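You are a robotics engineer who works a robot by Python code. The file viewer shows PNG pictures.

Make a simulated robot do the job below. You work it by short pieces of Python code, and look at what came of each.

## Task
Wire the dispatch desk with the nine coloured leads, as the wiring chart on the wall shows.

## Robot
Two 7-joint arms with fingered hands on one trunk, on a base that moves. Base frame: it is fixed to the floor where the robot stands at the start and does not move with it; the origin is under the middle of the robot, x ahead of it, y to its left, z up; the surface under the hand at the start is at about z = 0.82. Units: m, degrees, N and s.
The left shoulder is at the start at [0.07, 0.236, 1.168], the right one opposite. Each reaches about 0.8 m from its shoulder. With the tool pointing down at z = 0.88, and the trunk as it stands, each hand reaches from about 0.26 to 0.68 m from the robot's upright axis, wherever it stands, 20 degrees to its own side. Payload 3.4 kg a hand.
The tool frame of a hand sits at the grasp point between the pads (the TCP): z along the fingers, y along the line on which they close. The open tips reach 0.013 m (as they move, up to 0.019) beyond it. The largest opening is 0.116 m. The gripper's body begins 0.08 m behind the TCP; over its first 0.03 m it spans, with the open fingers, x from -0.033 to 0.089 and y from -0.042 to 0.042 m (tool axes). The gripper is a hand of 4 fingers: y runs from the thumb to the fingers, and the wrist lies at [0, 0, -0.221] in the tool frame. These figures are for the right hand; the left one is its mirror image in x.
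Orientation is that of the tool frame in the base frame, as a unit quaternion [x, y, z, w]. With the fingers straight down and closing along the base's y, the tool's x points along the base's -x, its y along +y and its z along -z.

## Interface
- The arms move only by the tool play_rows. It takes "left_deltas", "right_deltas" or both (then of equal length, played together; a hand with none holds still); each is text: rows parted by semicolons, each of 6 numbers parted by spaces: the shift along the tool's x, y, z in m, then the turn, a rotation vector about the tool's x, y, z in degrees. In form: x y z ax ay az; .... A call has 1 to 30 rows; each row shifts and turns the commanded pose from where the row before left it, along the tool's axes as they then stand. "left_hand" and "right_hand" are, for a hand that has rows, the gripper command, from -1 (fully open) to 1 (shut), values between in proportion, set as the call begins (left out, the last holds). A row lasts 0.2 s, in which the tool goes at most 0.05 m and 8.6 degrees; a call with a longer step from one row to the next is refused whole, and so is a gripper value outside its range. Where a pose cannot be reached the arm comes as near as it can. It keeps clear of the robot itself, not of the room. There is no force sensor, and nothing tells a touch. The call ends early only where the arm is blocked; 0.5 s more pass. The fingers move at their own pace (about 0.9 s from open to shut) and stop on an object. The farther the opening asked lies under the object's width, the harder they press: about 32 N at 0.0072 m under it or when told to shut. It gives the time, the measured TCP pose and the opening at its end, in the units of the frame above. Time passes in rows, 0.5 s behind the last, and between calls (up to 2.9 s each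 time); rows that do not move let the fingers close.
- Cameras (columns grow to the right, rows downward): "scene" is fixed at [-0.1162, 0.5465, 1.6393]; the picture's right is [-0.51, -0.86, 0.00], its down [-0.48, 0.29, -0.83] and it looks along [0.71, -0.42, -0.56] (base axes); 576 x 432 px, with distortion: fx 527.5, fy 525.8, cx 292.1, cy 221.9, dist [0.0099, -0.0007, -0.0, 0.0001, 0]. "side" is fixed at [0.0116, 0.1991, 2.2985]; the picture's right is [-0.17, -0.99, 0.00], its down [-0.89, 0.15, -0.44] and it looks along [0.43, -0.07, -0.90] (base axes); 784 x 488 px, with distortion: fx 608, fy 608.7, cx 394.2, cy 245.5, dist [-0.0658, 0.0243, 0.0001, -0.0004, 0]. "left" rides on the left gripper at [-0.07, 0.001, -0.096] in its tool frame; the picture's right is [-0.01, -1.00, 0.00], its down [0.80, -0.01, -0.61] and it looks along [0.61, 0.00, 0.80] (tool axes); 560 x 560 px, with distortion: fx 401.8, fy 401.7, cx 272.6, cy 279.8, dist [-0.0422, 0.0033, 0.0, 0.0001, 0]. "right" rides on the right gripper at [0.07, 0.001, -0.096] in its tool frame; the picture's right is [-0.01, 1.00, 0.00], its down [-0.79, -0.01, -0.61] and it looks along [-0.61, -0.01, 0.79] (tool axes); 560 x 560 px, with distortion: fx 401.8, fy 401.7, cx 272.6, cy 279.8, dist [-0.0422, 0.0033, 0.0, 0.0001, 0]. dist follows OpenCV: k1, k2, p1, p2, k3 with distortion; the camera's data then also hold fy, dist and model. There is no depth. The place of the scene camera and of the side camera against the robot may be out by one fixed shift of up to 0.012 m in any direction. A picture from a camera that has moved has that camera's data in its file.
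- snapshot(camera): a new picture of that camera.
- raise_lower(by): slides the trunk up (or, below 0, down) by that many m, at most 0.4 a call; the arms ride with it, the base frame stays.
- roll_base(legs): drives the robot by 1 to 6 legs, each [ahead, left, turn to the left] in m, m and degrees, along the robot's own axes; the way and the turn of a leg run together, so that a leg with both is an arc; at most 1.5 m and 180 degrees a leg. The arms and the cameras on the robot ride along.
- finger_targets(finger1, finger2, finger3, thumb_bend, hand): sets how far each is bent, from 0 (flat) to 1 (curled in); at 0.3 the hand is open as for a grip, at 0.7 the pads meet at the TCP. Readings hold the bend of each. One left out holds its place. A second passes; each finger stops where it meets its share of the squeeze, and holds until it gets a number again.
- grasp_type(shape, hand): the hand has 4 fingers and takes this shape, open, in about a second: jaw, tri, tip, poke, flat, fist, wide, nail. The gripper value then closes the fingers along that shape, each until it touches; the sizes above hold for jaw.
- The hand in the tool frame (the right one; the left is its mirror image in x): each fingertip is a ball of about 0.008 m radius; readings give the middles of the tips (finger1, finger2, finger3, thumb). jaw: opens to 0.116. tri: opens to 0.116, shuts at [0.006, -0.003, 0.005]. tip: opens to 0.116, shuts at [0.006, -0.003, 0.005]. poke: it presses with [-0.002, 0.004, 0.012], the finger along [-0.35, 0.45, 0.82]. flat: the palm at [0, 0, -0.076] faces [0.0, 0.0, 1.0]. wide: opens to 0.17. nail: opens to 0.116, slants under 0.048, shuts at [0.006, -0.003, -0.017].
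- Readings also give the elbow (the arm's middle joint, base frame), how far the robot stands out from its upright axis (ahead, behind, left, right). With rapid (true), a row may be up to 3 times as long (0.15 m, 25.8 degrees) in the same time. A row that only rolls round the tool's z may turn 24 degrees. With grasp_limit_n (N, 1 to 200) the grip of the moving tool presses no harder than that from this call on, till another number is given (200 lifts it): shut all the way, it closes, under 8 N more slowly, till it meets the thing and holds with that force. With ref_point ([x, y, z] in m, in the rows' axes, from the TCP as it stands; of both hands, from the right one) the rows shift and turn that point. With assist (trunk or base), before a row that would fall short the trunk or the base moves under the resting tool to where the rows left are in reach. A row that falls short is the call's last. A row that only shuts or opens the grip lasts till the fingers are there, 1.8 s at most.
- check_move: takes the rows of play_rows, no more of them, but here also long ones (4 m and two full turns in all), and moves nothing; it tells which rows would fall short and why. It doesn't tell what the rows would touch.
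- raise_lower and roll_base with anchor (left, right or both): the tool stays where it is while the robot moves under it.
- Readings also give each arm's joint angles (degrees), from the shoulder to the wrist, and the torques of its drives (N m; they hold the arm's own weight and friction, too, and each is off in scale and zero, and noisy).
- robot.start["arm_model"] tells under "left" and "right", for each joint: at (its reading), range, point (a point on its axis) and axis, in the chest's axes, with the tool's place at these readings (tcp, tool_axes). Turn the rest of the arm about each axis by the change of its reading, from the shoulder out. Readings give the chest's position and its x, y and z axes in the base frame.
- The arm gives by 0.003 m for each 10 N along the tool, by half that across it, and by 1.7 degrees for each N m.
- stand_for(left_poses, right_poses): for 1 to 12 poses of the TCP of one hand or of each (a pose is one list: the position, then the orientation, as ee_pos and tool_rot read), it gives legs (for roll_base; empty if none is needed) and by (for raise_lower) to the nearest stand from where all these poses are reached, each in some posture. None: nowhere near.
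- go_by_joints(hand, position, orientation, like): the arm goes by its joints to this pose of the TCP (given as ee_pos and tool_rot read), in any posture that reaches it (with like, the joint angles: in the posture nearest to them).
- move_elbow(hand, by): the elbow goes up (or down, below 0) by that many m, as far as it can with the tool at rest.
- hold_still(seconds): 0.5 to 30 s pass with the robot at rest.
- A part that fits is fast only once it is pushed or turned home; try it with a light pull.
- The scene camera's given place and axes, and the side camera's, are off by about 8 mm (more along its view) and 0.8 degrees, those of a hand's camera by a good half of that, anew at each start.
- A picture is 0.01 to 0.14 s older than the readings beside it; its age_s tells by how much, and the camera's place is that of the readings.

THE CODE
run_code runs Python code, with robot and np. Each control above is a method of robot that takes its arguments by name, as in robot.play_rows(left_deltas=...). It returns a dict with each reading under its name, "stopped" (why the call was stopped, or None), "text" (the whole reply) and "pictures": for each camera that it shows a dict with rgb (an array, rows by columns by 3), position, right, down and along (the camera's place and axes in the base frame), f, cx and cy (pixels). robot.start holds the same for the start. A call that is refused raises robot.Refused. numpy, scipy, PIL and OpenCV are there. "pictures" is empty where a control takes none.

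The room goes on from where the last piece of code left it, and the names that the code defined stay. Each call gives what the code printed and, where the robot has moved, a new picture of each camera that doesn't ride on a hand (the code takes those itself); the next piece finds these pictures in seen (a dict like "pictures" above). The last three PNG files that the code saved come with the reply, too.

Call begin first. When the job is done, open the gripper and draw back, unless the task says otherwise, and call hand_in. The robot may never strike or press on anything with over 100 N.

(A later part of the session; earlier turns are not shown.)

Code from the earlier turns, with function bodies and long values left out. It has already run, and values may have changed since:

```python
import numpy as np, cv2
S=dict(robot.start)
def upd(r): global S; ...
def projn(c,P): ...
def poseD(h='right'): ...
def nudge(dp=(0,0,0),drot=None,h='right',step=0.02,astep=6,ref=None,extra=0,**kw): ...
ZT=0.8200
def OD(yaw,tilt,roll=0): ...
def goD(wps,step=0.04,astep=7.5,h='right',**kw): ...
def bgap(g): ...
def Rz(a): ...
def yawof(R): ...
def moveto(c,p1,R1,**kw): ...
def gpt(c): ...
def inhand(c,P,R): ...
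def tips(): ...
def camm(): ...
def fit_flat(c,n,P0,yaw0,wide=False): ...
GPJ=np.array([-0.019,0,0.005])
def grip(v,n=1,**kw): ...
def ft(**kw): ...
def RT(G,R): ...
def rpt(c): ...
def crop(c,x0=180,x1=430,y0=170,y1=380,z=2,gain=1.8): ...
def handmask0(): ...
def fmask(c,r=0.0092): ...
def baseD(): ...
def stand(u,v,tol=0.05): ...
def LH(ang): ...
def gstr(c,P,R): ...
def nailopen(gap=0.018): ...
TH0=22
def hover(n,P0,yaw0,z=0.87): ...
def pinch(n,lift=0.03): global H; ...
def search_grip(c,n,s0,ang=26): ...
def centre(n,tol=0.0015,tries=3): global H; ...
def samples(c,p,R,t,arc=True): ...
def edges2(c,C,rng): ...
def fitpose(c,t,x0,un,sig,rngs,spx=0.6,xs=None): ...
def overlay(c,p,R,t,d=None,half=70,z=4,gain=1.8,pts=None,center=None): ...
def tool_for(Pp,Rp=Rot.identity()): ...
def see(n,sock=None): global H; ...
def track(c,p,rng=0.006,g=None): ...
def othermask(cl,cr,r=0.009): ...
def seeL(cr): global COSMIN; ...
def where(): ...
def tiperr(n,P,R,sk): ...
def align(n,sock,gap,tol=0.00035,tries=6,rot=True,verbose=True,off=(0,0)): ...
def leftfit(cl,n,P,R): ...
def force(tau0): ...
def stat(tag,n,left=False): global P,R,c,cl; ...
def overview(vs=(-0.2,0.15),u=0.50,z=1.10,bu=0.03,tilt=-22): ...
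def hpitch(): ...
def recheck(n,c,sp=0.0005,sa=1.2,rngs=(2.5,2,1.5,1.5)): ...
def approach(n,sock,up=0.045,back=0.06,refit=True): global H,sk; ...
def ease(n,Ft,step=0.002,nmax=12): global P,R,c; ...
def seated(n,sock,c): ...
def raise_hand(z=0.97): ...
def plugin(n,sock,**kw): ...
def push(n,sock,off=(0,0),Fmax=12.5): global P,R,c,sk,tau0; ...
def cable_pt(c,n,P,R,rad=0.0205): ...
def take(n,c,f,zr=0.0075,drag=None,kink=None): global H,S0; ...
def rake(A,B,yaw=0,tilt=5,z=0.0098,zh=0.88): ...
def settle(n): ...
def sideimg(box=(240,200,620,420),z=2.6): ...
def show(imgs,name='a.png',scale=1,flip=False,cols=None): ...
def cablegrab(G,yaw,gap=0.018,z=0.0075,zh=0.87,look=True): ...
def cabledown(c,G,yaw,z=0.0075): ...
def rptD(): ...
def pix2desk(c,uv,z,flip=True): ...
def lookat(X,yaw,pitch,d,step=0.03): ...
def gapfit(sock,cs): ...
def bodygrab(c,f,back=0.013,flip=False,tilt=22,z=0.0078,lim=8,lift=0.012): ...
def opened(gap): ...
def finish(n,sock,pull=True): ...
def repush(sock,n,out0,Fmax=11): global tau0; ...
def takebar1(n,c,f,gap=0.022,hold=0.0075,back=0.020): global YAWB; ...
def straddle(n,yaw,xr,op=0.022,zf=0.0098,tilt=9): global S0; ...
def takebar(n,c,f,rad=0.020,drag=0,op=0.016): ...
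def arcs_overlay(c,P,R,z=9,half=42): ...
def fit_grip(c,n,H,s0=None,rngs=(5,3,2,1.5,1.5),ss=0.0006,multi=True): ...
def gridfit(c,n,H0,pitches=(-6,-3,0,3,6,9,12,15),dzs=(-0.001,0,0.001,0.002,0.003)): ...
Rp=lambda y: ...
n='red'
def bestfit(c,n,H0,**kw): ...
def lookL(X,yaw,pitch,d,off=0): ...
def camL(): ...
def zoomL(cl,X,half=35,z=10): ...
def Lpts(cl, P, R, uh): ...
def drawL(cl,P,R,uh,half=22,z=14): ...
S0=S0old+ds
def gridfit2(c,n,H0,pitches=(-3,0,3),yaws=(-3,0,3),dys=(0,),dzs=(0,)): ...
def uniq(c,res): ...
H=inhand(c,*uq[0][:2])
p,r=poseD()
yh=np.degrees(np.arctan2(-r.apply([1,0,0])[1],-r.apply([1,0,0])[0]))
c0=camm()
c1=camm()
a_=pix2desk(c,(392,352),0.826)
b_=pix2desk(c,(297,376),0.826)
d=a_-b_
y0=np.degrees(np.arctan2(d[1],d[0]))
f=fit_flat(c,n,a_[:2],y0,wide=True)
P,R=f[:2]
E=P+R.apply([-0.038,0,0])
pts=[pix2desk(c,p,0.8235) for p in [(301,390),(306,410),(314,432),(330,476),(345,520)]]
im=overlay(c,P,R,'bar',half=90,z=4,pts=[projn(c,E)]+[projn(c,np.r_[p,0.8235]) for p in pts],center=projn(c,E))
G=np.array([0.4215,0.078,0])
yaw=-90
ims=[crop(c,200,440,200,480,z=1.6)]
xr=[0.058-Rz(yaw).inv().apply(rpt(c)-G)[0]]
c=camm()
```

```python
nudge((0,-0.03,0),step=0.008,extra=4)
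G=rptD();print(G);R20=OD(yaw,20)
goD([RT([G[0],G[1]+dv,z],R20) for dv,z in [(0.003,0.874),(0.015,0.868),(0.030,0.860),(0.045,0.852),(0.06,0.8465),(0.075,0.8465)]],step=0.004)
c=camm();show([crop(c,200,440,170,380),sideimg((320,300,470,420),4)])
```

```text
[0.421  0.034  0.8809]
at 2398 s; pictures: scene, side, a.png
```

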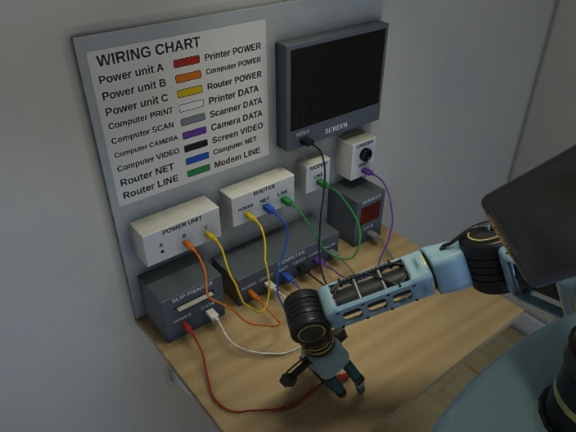

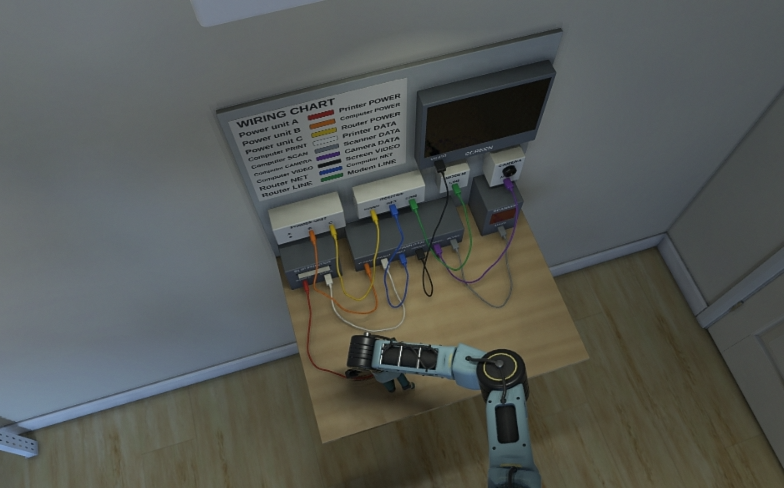

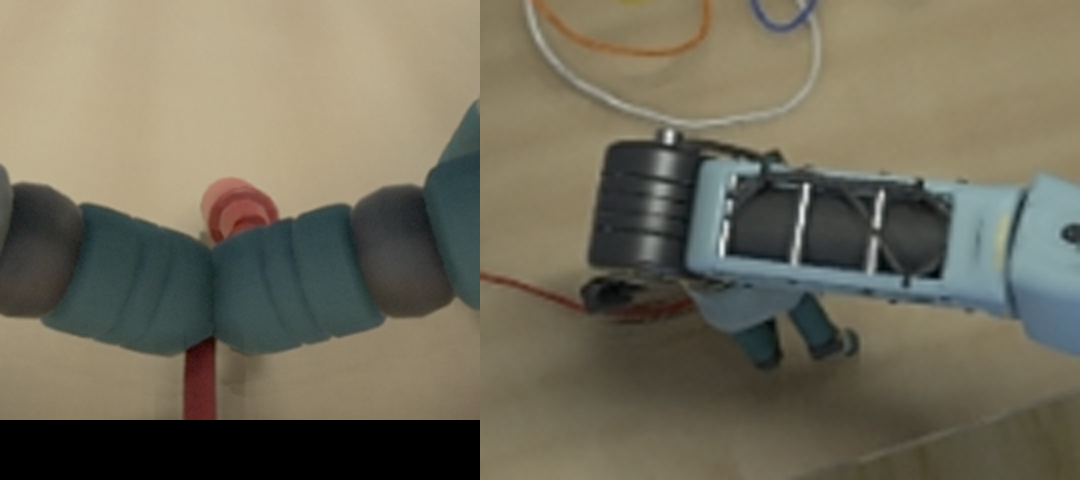

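```python
ims=straddle(n,yaw,float(np.mean(xr)),op=0.016)
ims+=settle(n)
c=camm();uq=uniq(c,gridfit2(c,n,H,pitches=(-6,-3,0,3,6),yaws=(-3,0,3,6,9)))
print(S0);show(ims[1:]+[overlay(c,g[0],g[1],'bar',half=45,z=4) for g in uq],cols=6)
```

```text
centre q [15.1 -5.3 -0.1] ypr(27) [-0.8  2.8  0.1] lat -5.3 0.92 88 z 0.8298
[[-18.8, 15.2, 5.5], [-18.8, -15.8, 5.3]]
centre q [15.  -0.2 -1.4] ypr(27) [-0.6 -1.5  0. ] lat -0.2 0.79 60 z 0.8298
q [15.  -1.9 -0.3] ypr(27) [ 6.6  3.8 -0.1] 0.97 74 16
q [15.  -2.2 -0.4] ypr(27) [ 8.1  3.3 -0.3] 0.92 70 16
q [15.  -0.4 -1.3] ypr(27) [ 0.2 -1.1 -0. ] 0.85 64 17
q [15.  -2.3 -1.2] ypr(27) [ 8.1 -0.3 -0.2] 0.89 65 10
0.01501358539667215
at 2402 s; pictures: scene, side, a.png
```

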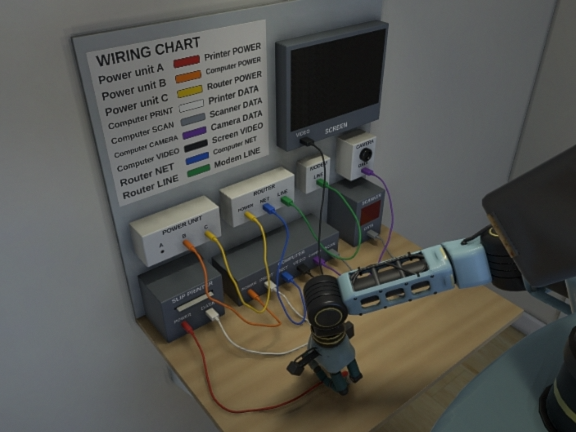

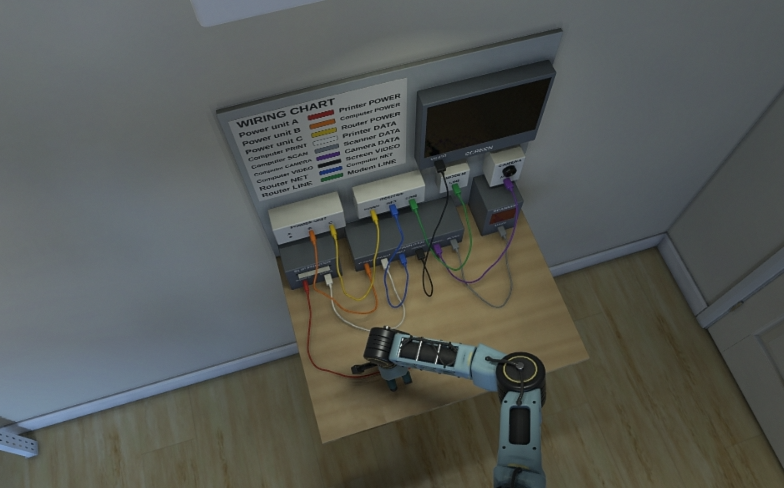

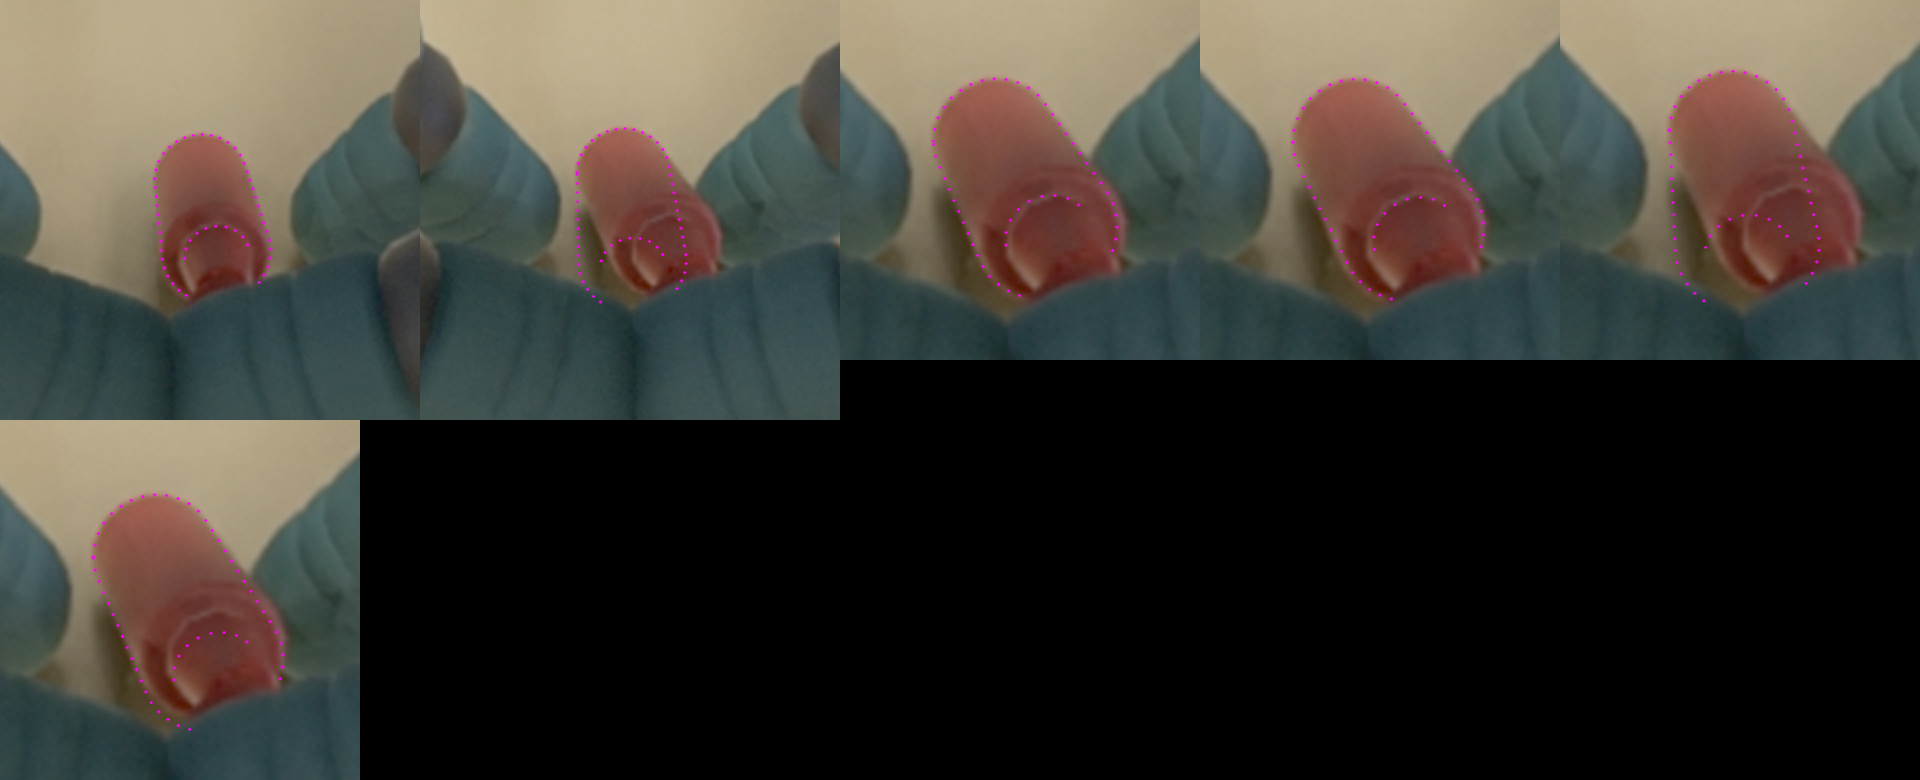

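```python
H=inhand(c,*uq[0][:2])
nudge((0,0,-0.002))
ft(finger3=bgap(0.0119+0.009));ft(finger2=bgap(0.0119-0.005));print(tips())
c=camm();uq=uniq(c,gridfit2(c,n,H,pitches=(-6,-3,0,3),yaws=(-6,-3,0,3),dys=(-0.003,0),dzs=(0.0005,0.002)))
show([overlay(c,g[0],g[1],'bar',half=45,z=4) for g in uq],cols=6)
```

```text
[[19.0, 9.0, -15.6], [-18.8, 18.3, 5.0], [-19.1, -12.6, 5.0], [19.3, -6.3, -15.9]]
q [15.   0.2  1.1] ypr(27) [ 0.2  4.9 -0.5] 0.96 76 15
q [15.   0.  -0.9] ypr(27) [ 1.2 -4.5 -0.5] 0.88 68 16
q [15.   0.3  2.4] ypr(27) [-0.3 10.6 -0.6] 0.82 60 13
q [15.  -1.3 -0.9] ypr(27) [ 7.1 -4.5 -0.1] 0.84 62 9
at 2405 s; pictures: scene, side, a.png
```

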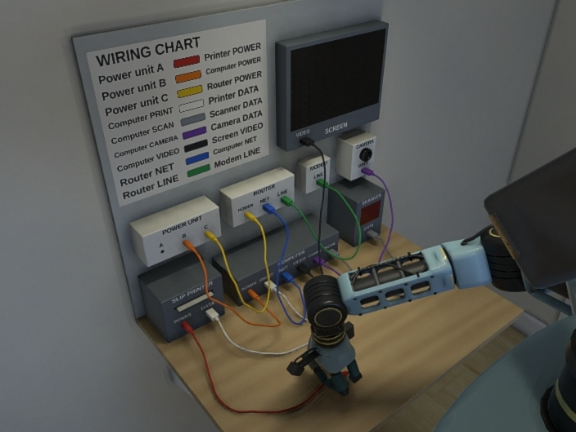

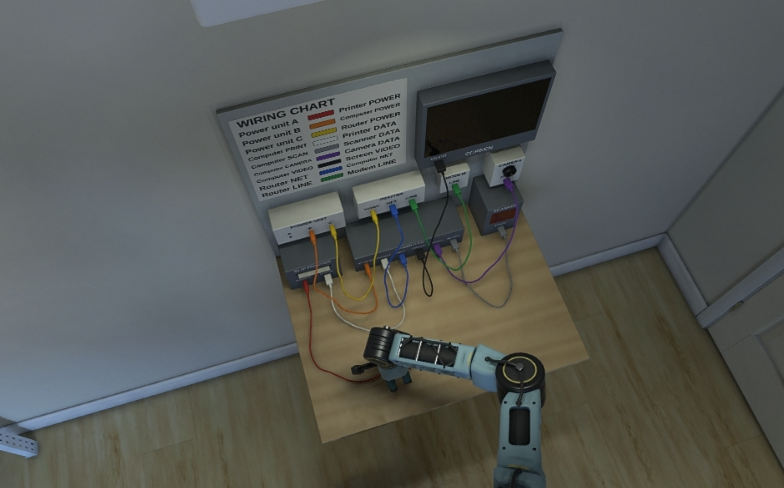

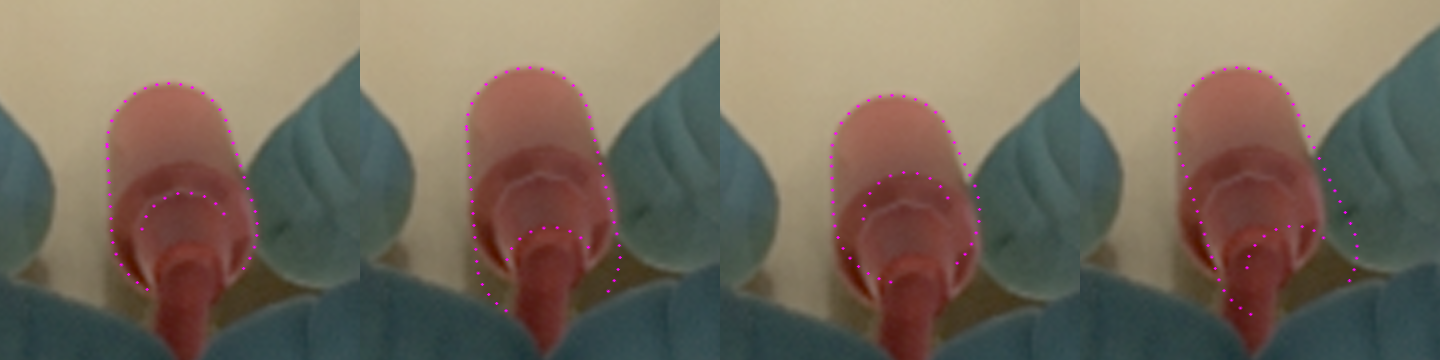

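```python
H=inhand(c,*uq[0][:2])
print(tips(),S['right_bend'],S['right_gripper_width']);print(S['text'][:1500])
show([crop(c,200,420,200,420,z=4)])
```

```text
[[19.0, 9.0, -15.6], [-18.8, 18.3, 5.0], [-19.1, -12.6, 5.0], [19.3, -6.3, -15.9]] [0.74, 0.63, 0.66, 0.56] 0.0
clock: 2404.6
left_ee_pos: [0.0715, 0.7964, 1.0235]
left_tool_rot: [0.946, -0.32, 0.043, 0.021]
left_gripper_width: 0.1159
left_shape: jaw
left_bend: [0.3, 0.3, 0.3, 0.28]
left_fingertips: [[-0.0192, 0.0659, 0.0046], [0.0186, 0.0653, 0.0049], [0.0192, -0.0662, 0.004], [-0.0195, -0.0658, 0.0042]]
left_joint angles: [39.7, 136.9, -71.1, 122.1, -61.5, 55.0, 27.0]
left_joint torques: [-0.74, 7.7, 4.59, -1.5, 0.09, 0.04, -0.02]
left_elbow: [-0.1726, 0.6866, 1.4024]
right_ee_pos: [0.4047, 0.1415, 0.8322]
right_tool_rot: [0.657, 0.75, -0.055, 0.055]
right_gripper_width: 0.0
right_shape: fingers
right_bend: [0.74, 0.63, 0.66, 0.56]
right_fingertips: [[0.019, 0.009, -0.0156], [-0.0188, 0.0183, 0.005], [-0.0191, -0.0126, 0.005], [0.0193, -0.0063, -0.0159]]
right_joint angles: [65.6, 32.7, -93.4, 85.9, 65.5, -80.0, 57.5]
right_joint torques: [14.53, 1.05, 3.27, -0.3, -0.22, 0.48, 0.02]
right_elbow: [0.2494, -0.0716, 1.1542]
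trunk travel left (down, up): [-0.76, 0.18]
robot x, y, heading: [-0.0819, 0.2498, 7.1]
stands out: [0.536, 0.263, 0.604, 0.425]
chest position: [-0.0817, 0.2514, 1.2552]
chest axes: [[0.9926, 0.1215, -0.0006], [-0.1215, 0.9926, -0.0012], [0.0005, 0.0013, 1.0]]
at 2405 s; pictures: a.png
```

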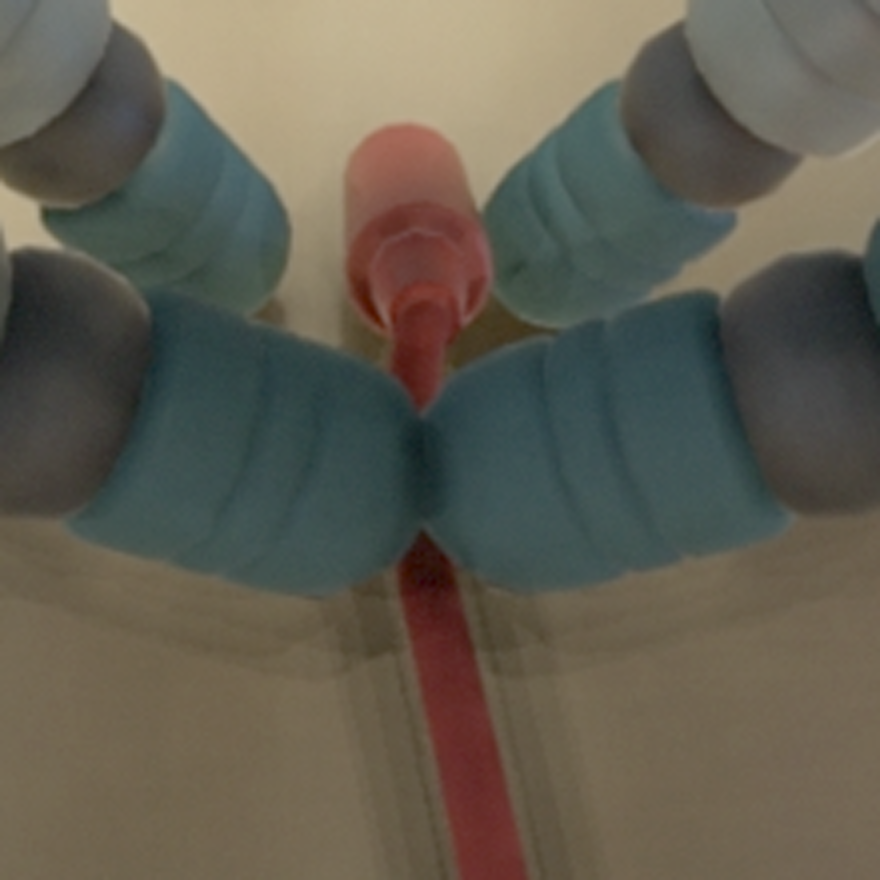

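```python
print(bgap(0.0209),bgap(0.0069),bgap(0.0129))
upd(robot.hold_still(seconds=1));print(tips(),S['right_bend'])
b=bgap(0.0119+0.001);ft(finger2=b,finger3=b);print(tips(),S['right_bend'])
c=camm();uq=uniq(c,gridfit2(c,n,H,pitches=(-3,0,3),yaws=(-3,0,3,6),dys=(-0.002,0),dzs=(0,)))
show([overlay(c,g[0],g[1],'bar',half=45,z=4) for g in uq[:2]]+[crop(c,200,420,200,420,z=2.5)],cols=6)
```

```text
0.6303333333333333 0.6769999999999999 0.6569999999999999
[[19.0, 9.0, -15.6], [-18.8, 18.3, 5.0], [-19.1, -14.0, 5.1], [19.3, -6.3, -15.9]] [0.74, 0.62, 0.66, 0.56]
[[19.0, 9.0, -15.6], [-19.5, 21.9, 4.0], [-19.2, -13.0, 5.7], [19.3, -6.3, -15.9]] [0.74, 0.61, 0.67, 0.56]
q [15.   1.   0.8] ypr(27) [ 1.7  5.5 -0.4] 0.94 78 15
q [15.   1.3  0.8] ypr(27) [-0.2  5.5 -0.5] 0.88 73 13
q [15.   0.3  1.5] ypr(27) [ 4.4  8.4 -0.1] 0.79 55 13
q [15.   0.9  1.6] ypr(27) [ 2.1  9.2 -0.2] 0.74 57 12
at 2407 s; pictures: scene, side, a.png
```

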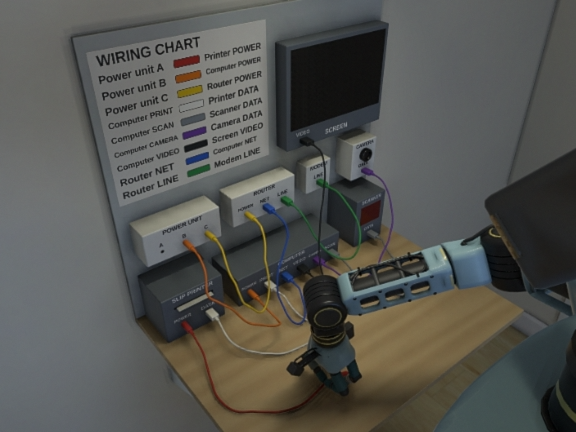

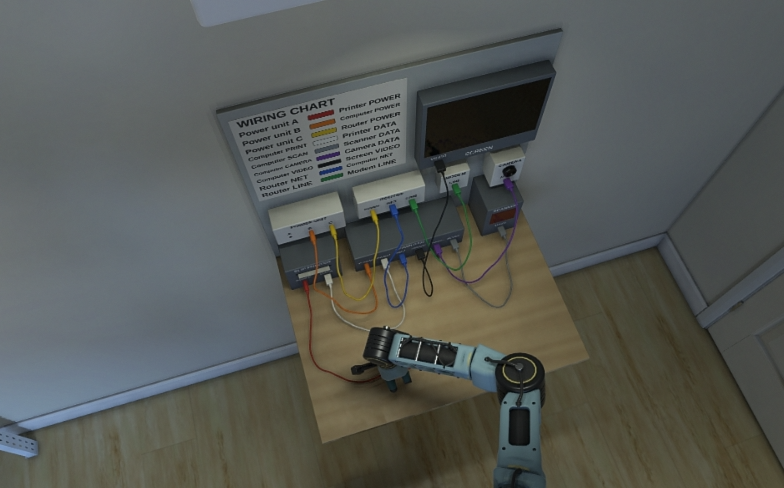

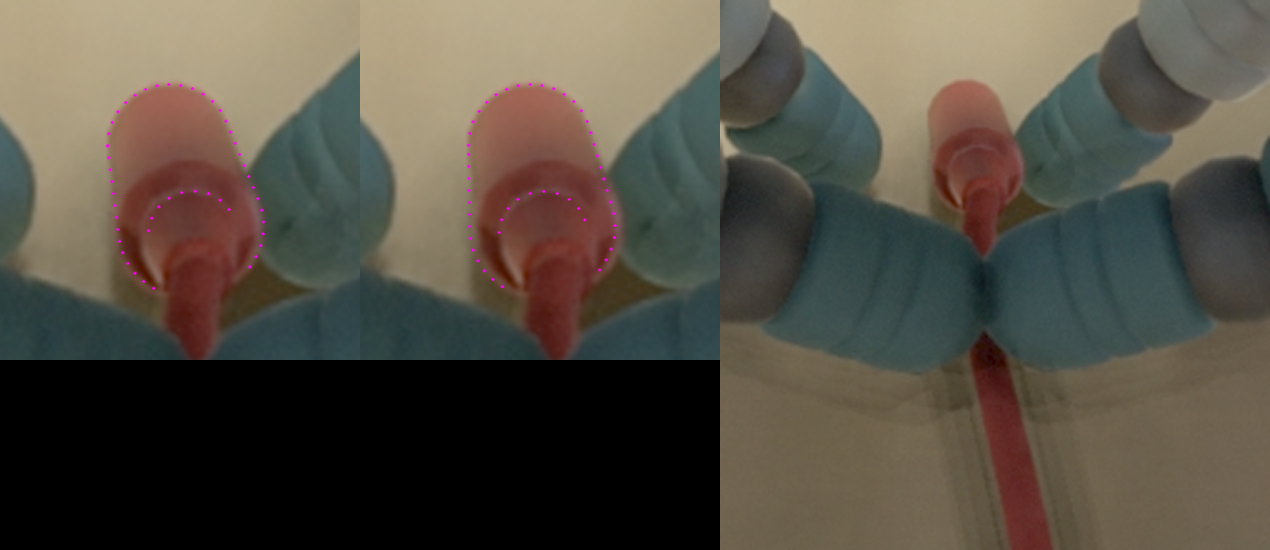

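```python
print(gpt(c))
nudge((0,0,0.0017));print(tips())
b=bgap(0.0119+0.001);ft(finger2=b,finger3=b);print(tips(),S['right_bend'])
c=camm();print(gpt(c));uq=uniq(c,gridfit2(c,n,H,pitches=(-3,0,3),yaws=(-3,0,3,6,9),dys=(-0.002,0,0.002),dzs=(-0.001,0)))
show([overlay(c,g[0],g[1],'bar',half=45,z=4) for g in uq[:2]]+[crop(c,200,420,200,420,z=2.5)],cols=6)
```

```text
[0.4205 0.0704 0.8307]
[[19.0, 9.0, -15.6], [-18.9, 13.0, 3.7], [-19.5, -16.5, 3.4], [19.3, -6.3, -15.9]]
[[19.0, 9.0, -15.6], [-18.5, 16.7, 3.6], [-18.4, -15.9, 5.6], [19.3, -6.3, -15.9]] [0.74, 0.65, 0.65, 0.56]
[0.4204 0.0694 0.8297]
q [15.1 -1.3 -0.3] ypr(27) [ 5.5 -2.2  0. ] 0.9 76 13
q [14.9  0.   1.7] ypr(27) [-0.5  6.4 -0.6] 0.89 77 11
q [14.9  0.1  2.1] ypr(27) [-1.   8.6 -0.7] 0.86 70 10
q [15.  -0.  -0.1] ypr(27) [-0.3 -1.7 -0.5] 0.8 72 10
at 2409 s; pictures: scene, side, a.png
```

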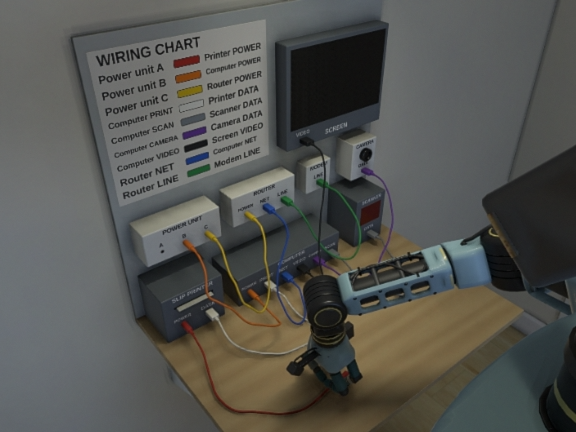

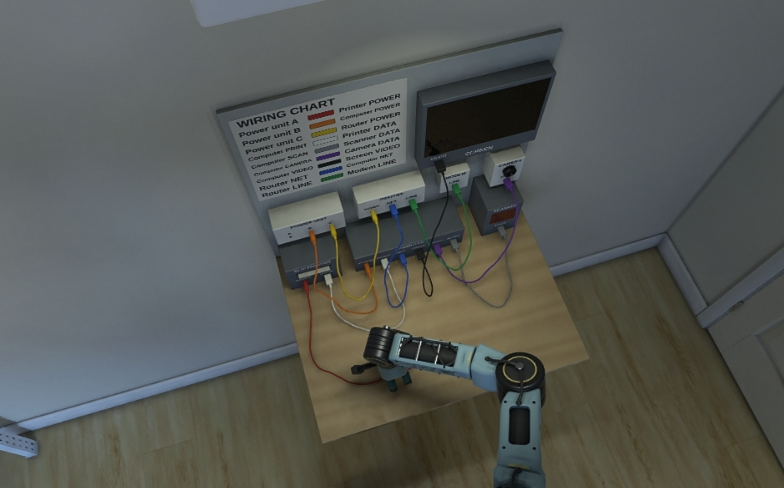

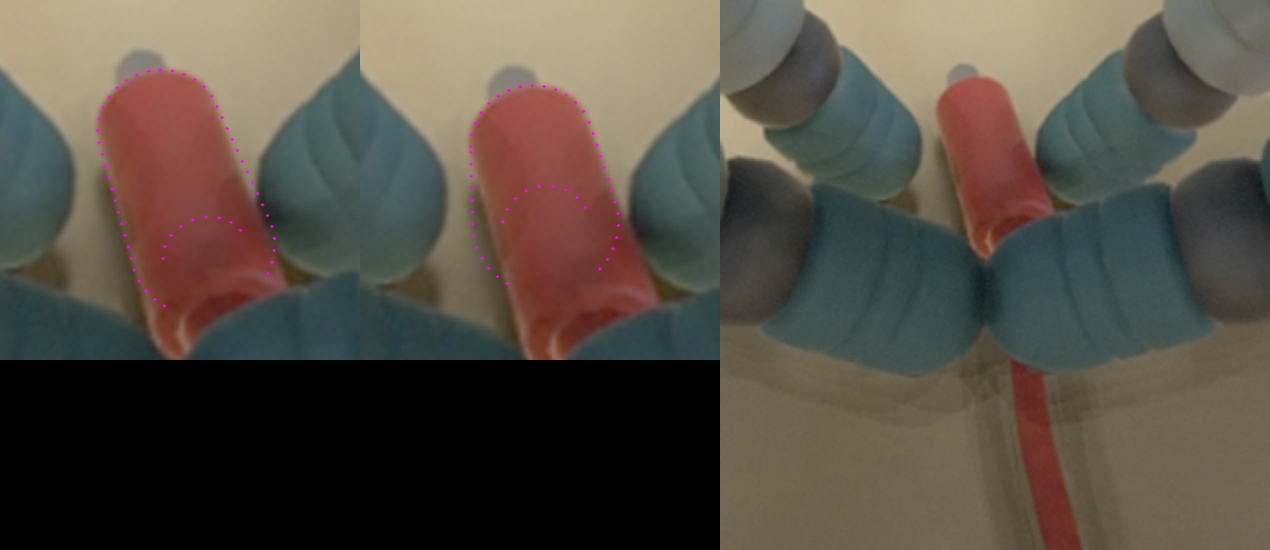

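```python
ft(finger2=0.55,finger3=0.55)
nudge((0,0,0.03),step=0.01)
c,f=hover(n,[0.421,0.054],-86)
G,a=cable_pt(c,n,f[0],f[1],rad=0.02);print(G,a)
show([overlay(c,f[0],f[1],'bar',half=80,z=3,pts=[projn(c,G)],center=projn(c,f[0]+f[1].apply([-0.035,0,0]))),c['rgb'][::-1,::-1]])
```

```text
hover [0.4211 0.0542 0.826 ] -80.3 inl 0.99 q [71.2, 26.1, -98.8, 86.7, 62.5, -92.1, 61.3]
[0.4169 0.1115 0.8259] -16.0
at 2417 s; pictures: scene, side, a.png
```

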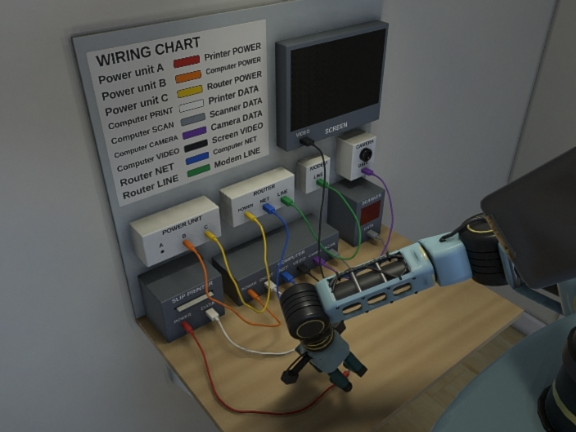

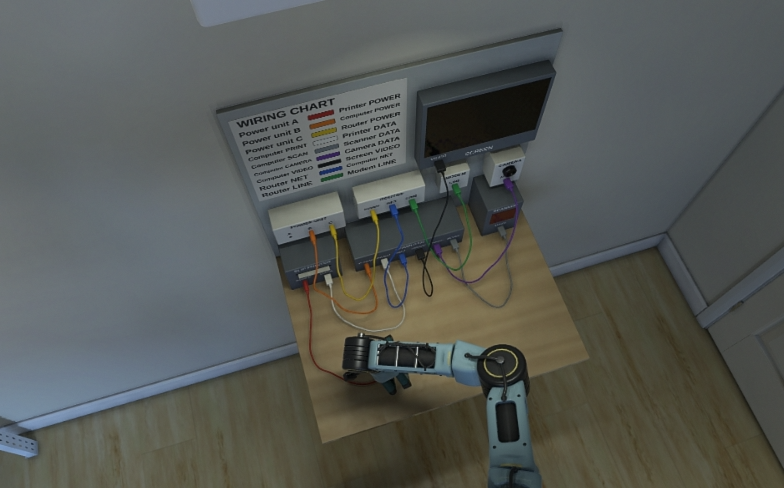

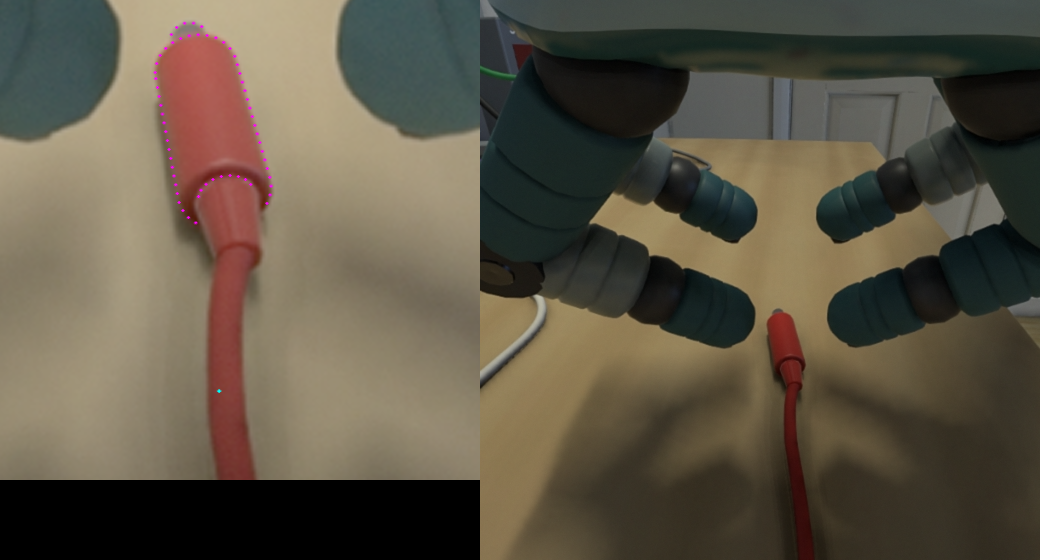

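```python
ims=takebar(n,c,f,rad=0.018,drag=0.01)
ims+=settle(n)
c=camm();uq=uniq(c,gridfit2(c,n,H,pitches=(-6,-3,0,3,6,9),yaws=(-3,0,3,6,9)))
print(S0);show(ims[1:]+[overlay(c,g[0],g[1],'bar',half=45,z=4) for g in uq],cols=4)
```

```text
kink -16.0 xr [0.0564 0.0576] [[19.0, 7.1, -17.3], [-19.9, 5.6, -16.2], [-18.3, -5.1, -16.9], [18.2, -4.8, -18.5]]
centre q [11.5  0.6 -1.1] ypr(27) [6.  1.5 0.1] lat 0.6 0.72 53 z 0.8316
[[-18.5, 14.9, 4.1], [-19.3, -15.3, 3.6]]
centre q [11.5 -1.1 -3.7] ypr(27) [3.3 2.2 0.3] lat -1.1 0.73 46 z 0.8315
q [11.5 -0.5 -1.4] ypr(27) [ 4.7 10.2  0.5] 0.87 52 19
q [11.5 -1.8 -3.2] ypr(27) [11.3  0.6  0.6] 0.8 44 12
q [11.5 -1.1 -2. ] ypr(27) [7.8 8.  0.6] 0.8 44 10
q [11.6 -0.9 -1.7] ypr(27) [ 6.5 10.1  0.4] 0.72 41 11
0.011505329664564454
at 2428 s; pictures: scene, side, a.png
```

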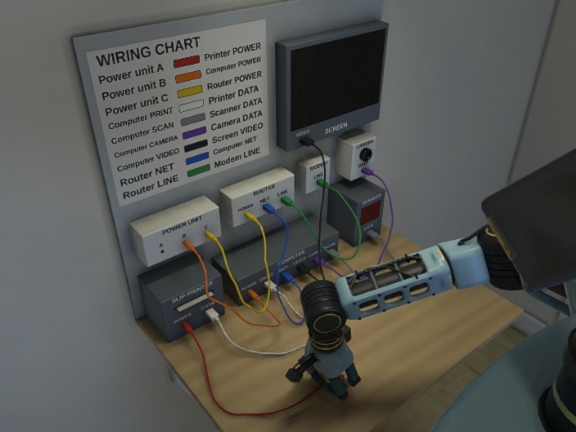

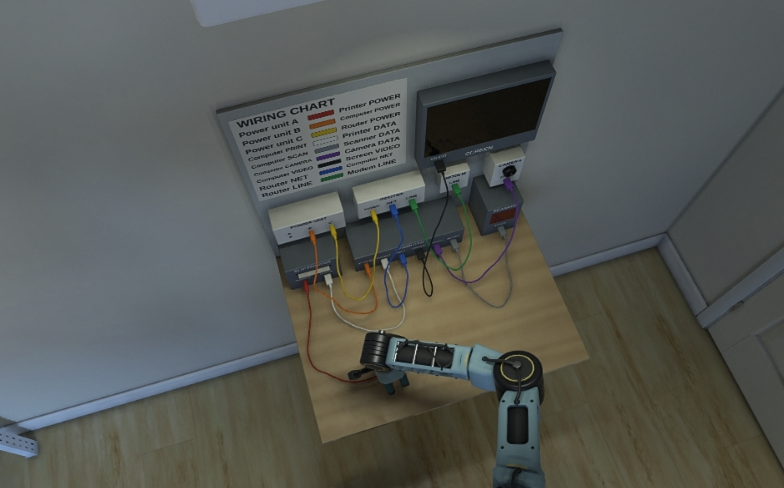

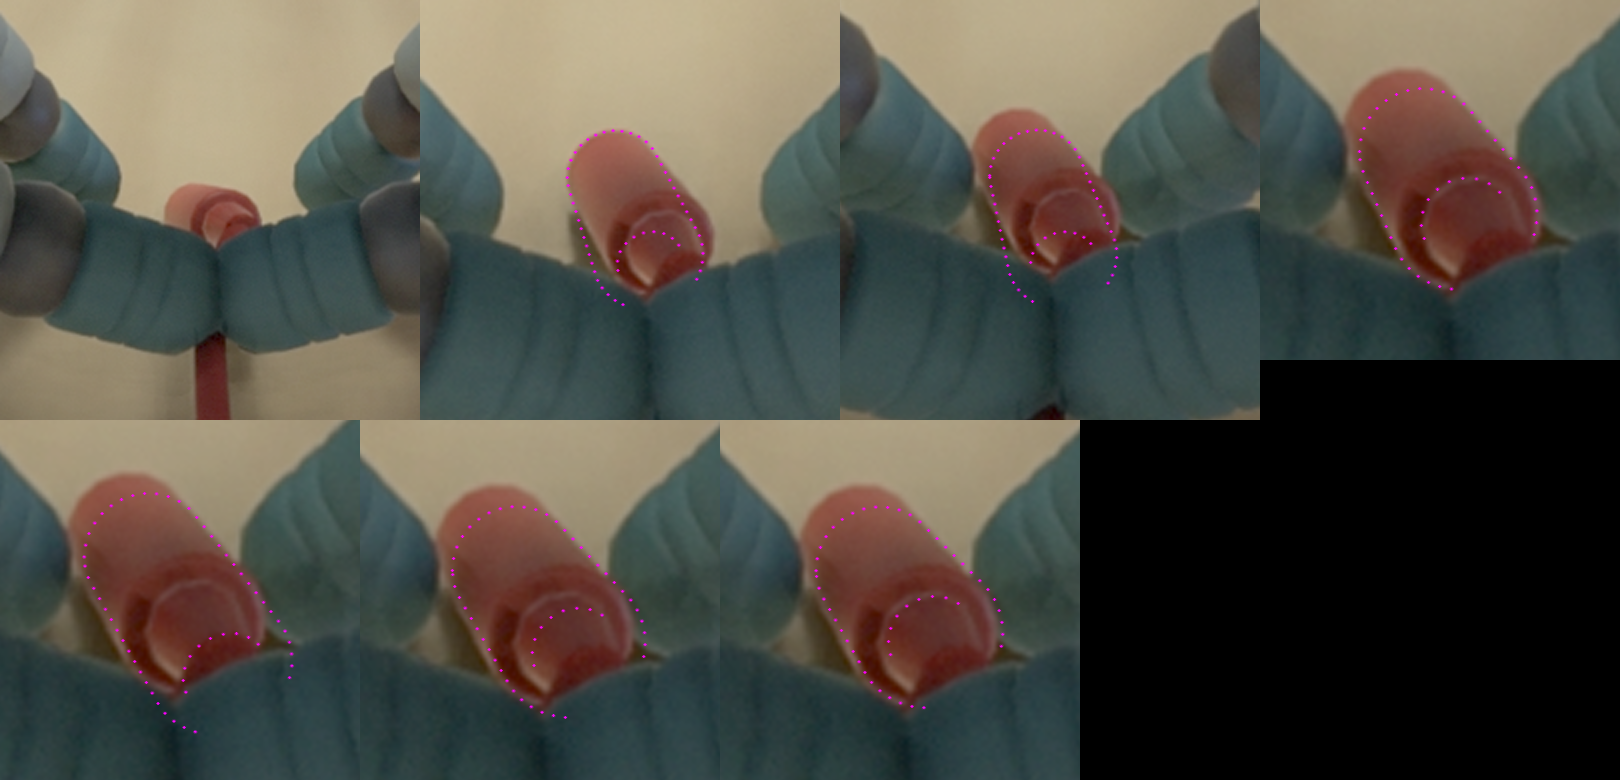

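```python
H=inhand(c,*uq[0][:2])
nudge((0,0,-0.0013))
c=camm();print(gpt(c),tips());uq=uniq(c,gridfit2(c,n,H,pitches=(-9,-6,-3,0),yaws=(-2,1,4),dys=(0,0.001),dzs=(0.001,0.002,0.003)))
show([overlay(c,g[0],g[1],'bar',half=45,z=4) for g in uq],cols=4)
```

```text
[0.4182 0.0788 0.8293] [[19.0, 7.1, -17.3], [-18.5, 14.9, 4.1], [-19.3, -15.3, 3.6], [18.3, -4.8, -17.0]]
q [11.5  0.6  0.4] ypr(27) [8.6 4.8 1. ] 0.98 65 18
q [11.5  0.5  0.3] ypr(27) [9.  3.8 0.8] 0.97 65 18
q [11.4 -0.2 -0.5] ypr(27) [5.9 8.  0.8] 0.89 55 19
q [11.5 -0.2 -0.7] ypr(27) [6.2 6.8 0.8] 0.84 52 17
at 2428 s; pictures: scene, side, a.png
```

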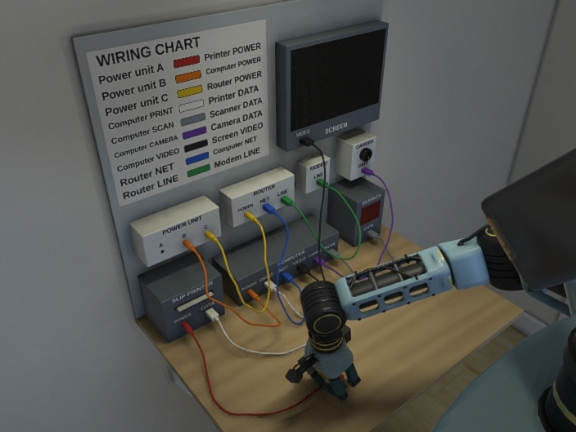

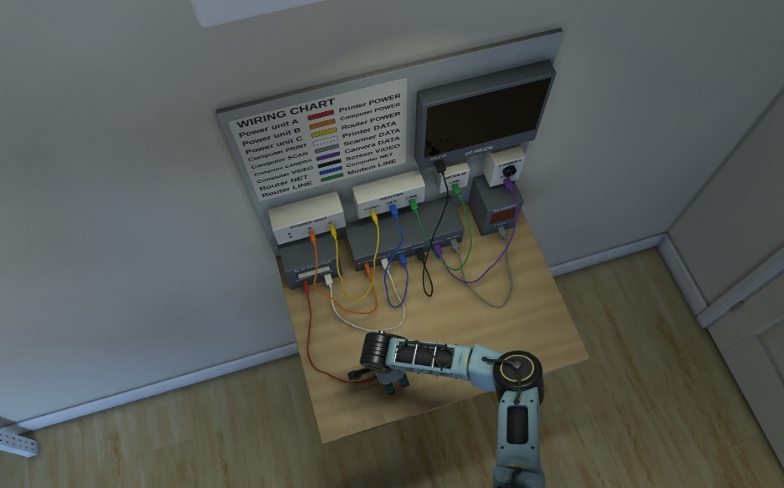

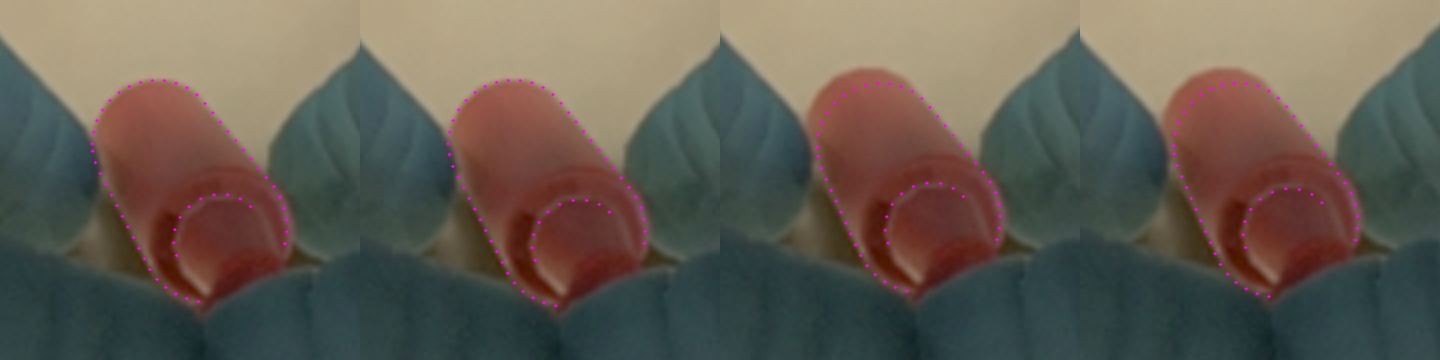

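```python
H=inhand(c,*uq[0][:2])
p,r=poseD();ax=r.apply([0,1,0])
nudge((0,0,0.0001),drot=ax*3.5,ref=p+r.apply(GPJ),astep=2)
c=camm();print(gpt(c),tips());uq=uniq(c,gridfit2(c,n,H,pitches=(-6,-3,0,3),yaws=(-2,0,2),dys=(0,),dzs=(0,0.001,0.002)))
show([overlay(c,g[0],g[1],'bar',half=45,z=4) for g in uq],cols=4)
```

```text
[0.419  0.0796 0.8301] [[19.0, 7.1, -17.3], [-18.9, 16.7, 5.5], [-19.1, -14.7, 5.5], [18.3, -4.8, -17.0]]
q [11.5  0.5  0.6] ypr(27) [8.7 2.8 0.9] 0.95 75 18
q [11.5  0.6  0.8] ypr(27) [8.4 4.  1. ] 0.94 75 17
q [11.6  0.9  1.4] ypr(27) [6.2 8.  0.8] 0.87 72 10
q [11.6  0.7  1.1] ypr(27) [7.4 6.3 0.9] 0.82 68 10
at 2429 s; pictures: scene, side, a.png
```

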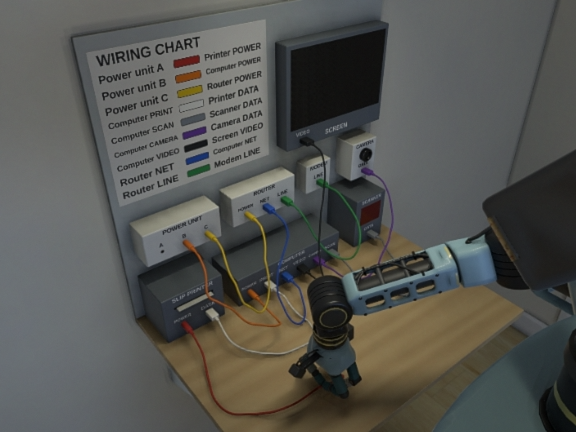

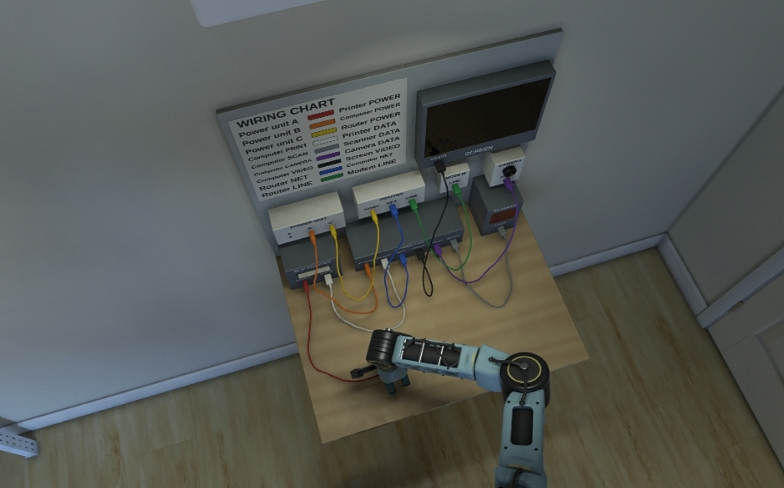

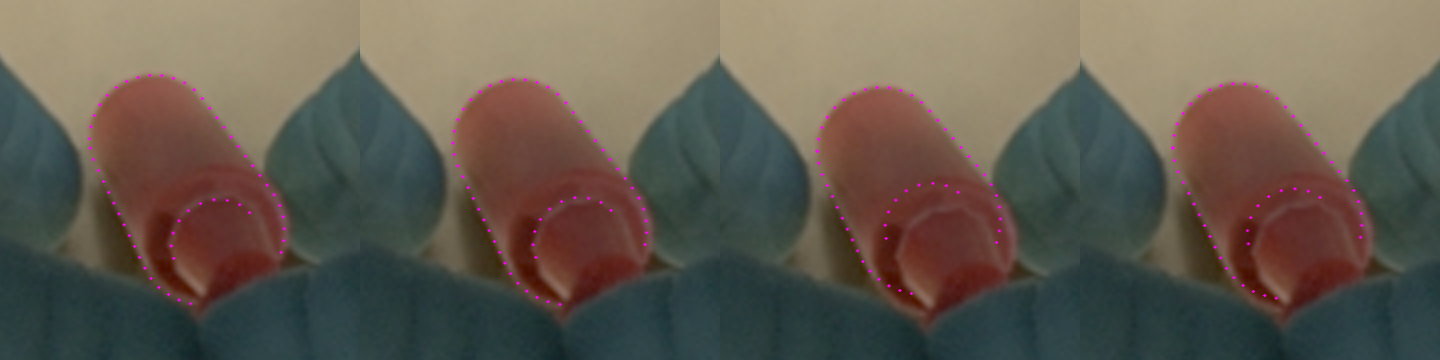

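```python
H=inhand(c,*uq[0][:2])
nudge((0,0,-0.0006));c=camm();print(gpt(c))
ims=pinch(n);H1=H
upd(robot.hold_still(seconds=6))
c=camm();uq=uniq(c,gridfit2(c,n,H,pitches=(-4,-2,0,2,4),yaws=(-2,0,2),dys=(0,),dzs=(-0.0007,0,0.0007)));print(tips())
show(ims+[overlay(c,g[0],g[1],'bar',half=45,z=4) for g in uq],cols=5)
```

```text
[0.4189 0.0793 0.8284]
held q [11.5  3.   0.2] ypr(27) [6.8 5.6 0.8] 1.0 33 [[19.0, 7.1, -17.3], [-19.0, 14.5, 6.5], [-18.7, -8.6, 4.2], [18.3, -4.8, -17.0]]
q [11.5  3.   0.2] ypr(27) [6.4 5.8 0.8] 1.0 33 12
q [11.5  3.5  0.6] ypr(27) [3.3 8.3 0.4] 0.94 32 12
q [11.5  3.4  0.8] ypr(27) [4.  9.6 0.5] 0.91 30 10
q [11.5  2.8  0.4] ypr(27) [7.6 6.6 0.9] 0.91 31 8
[[19.0, 7.1, -17.3], [-19.0, 14.5, 6.5], [-18.7, -8.6, 4.2], [19.4, -5.0, -18.1]]
at 2438 s; pictures: scene, side, a.png
```

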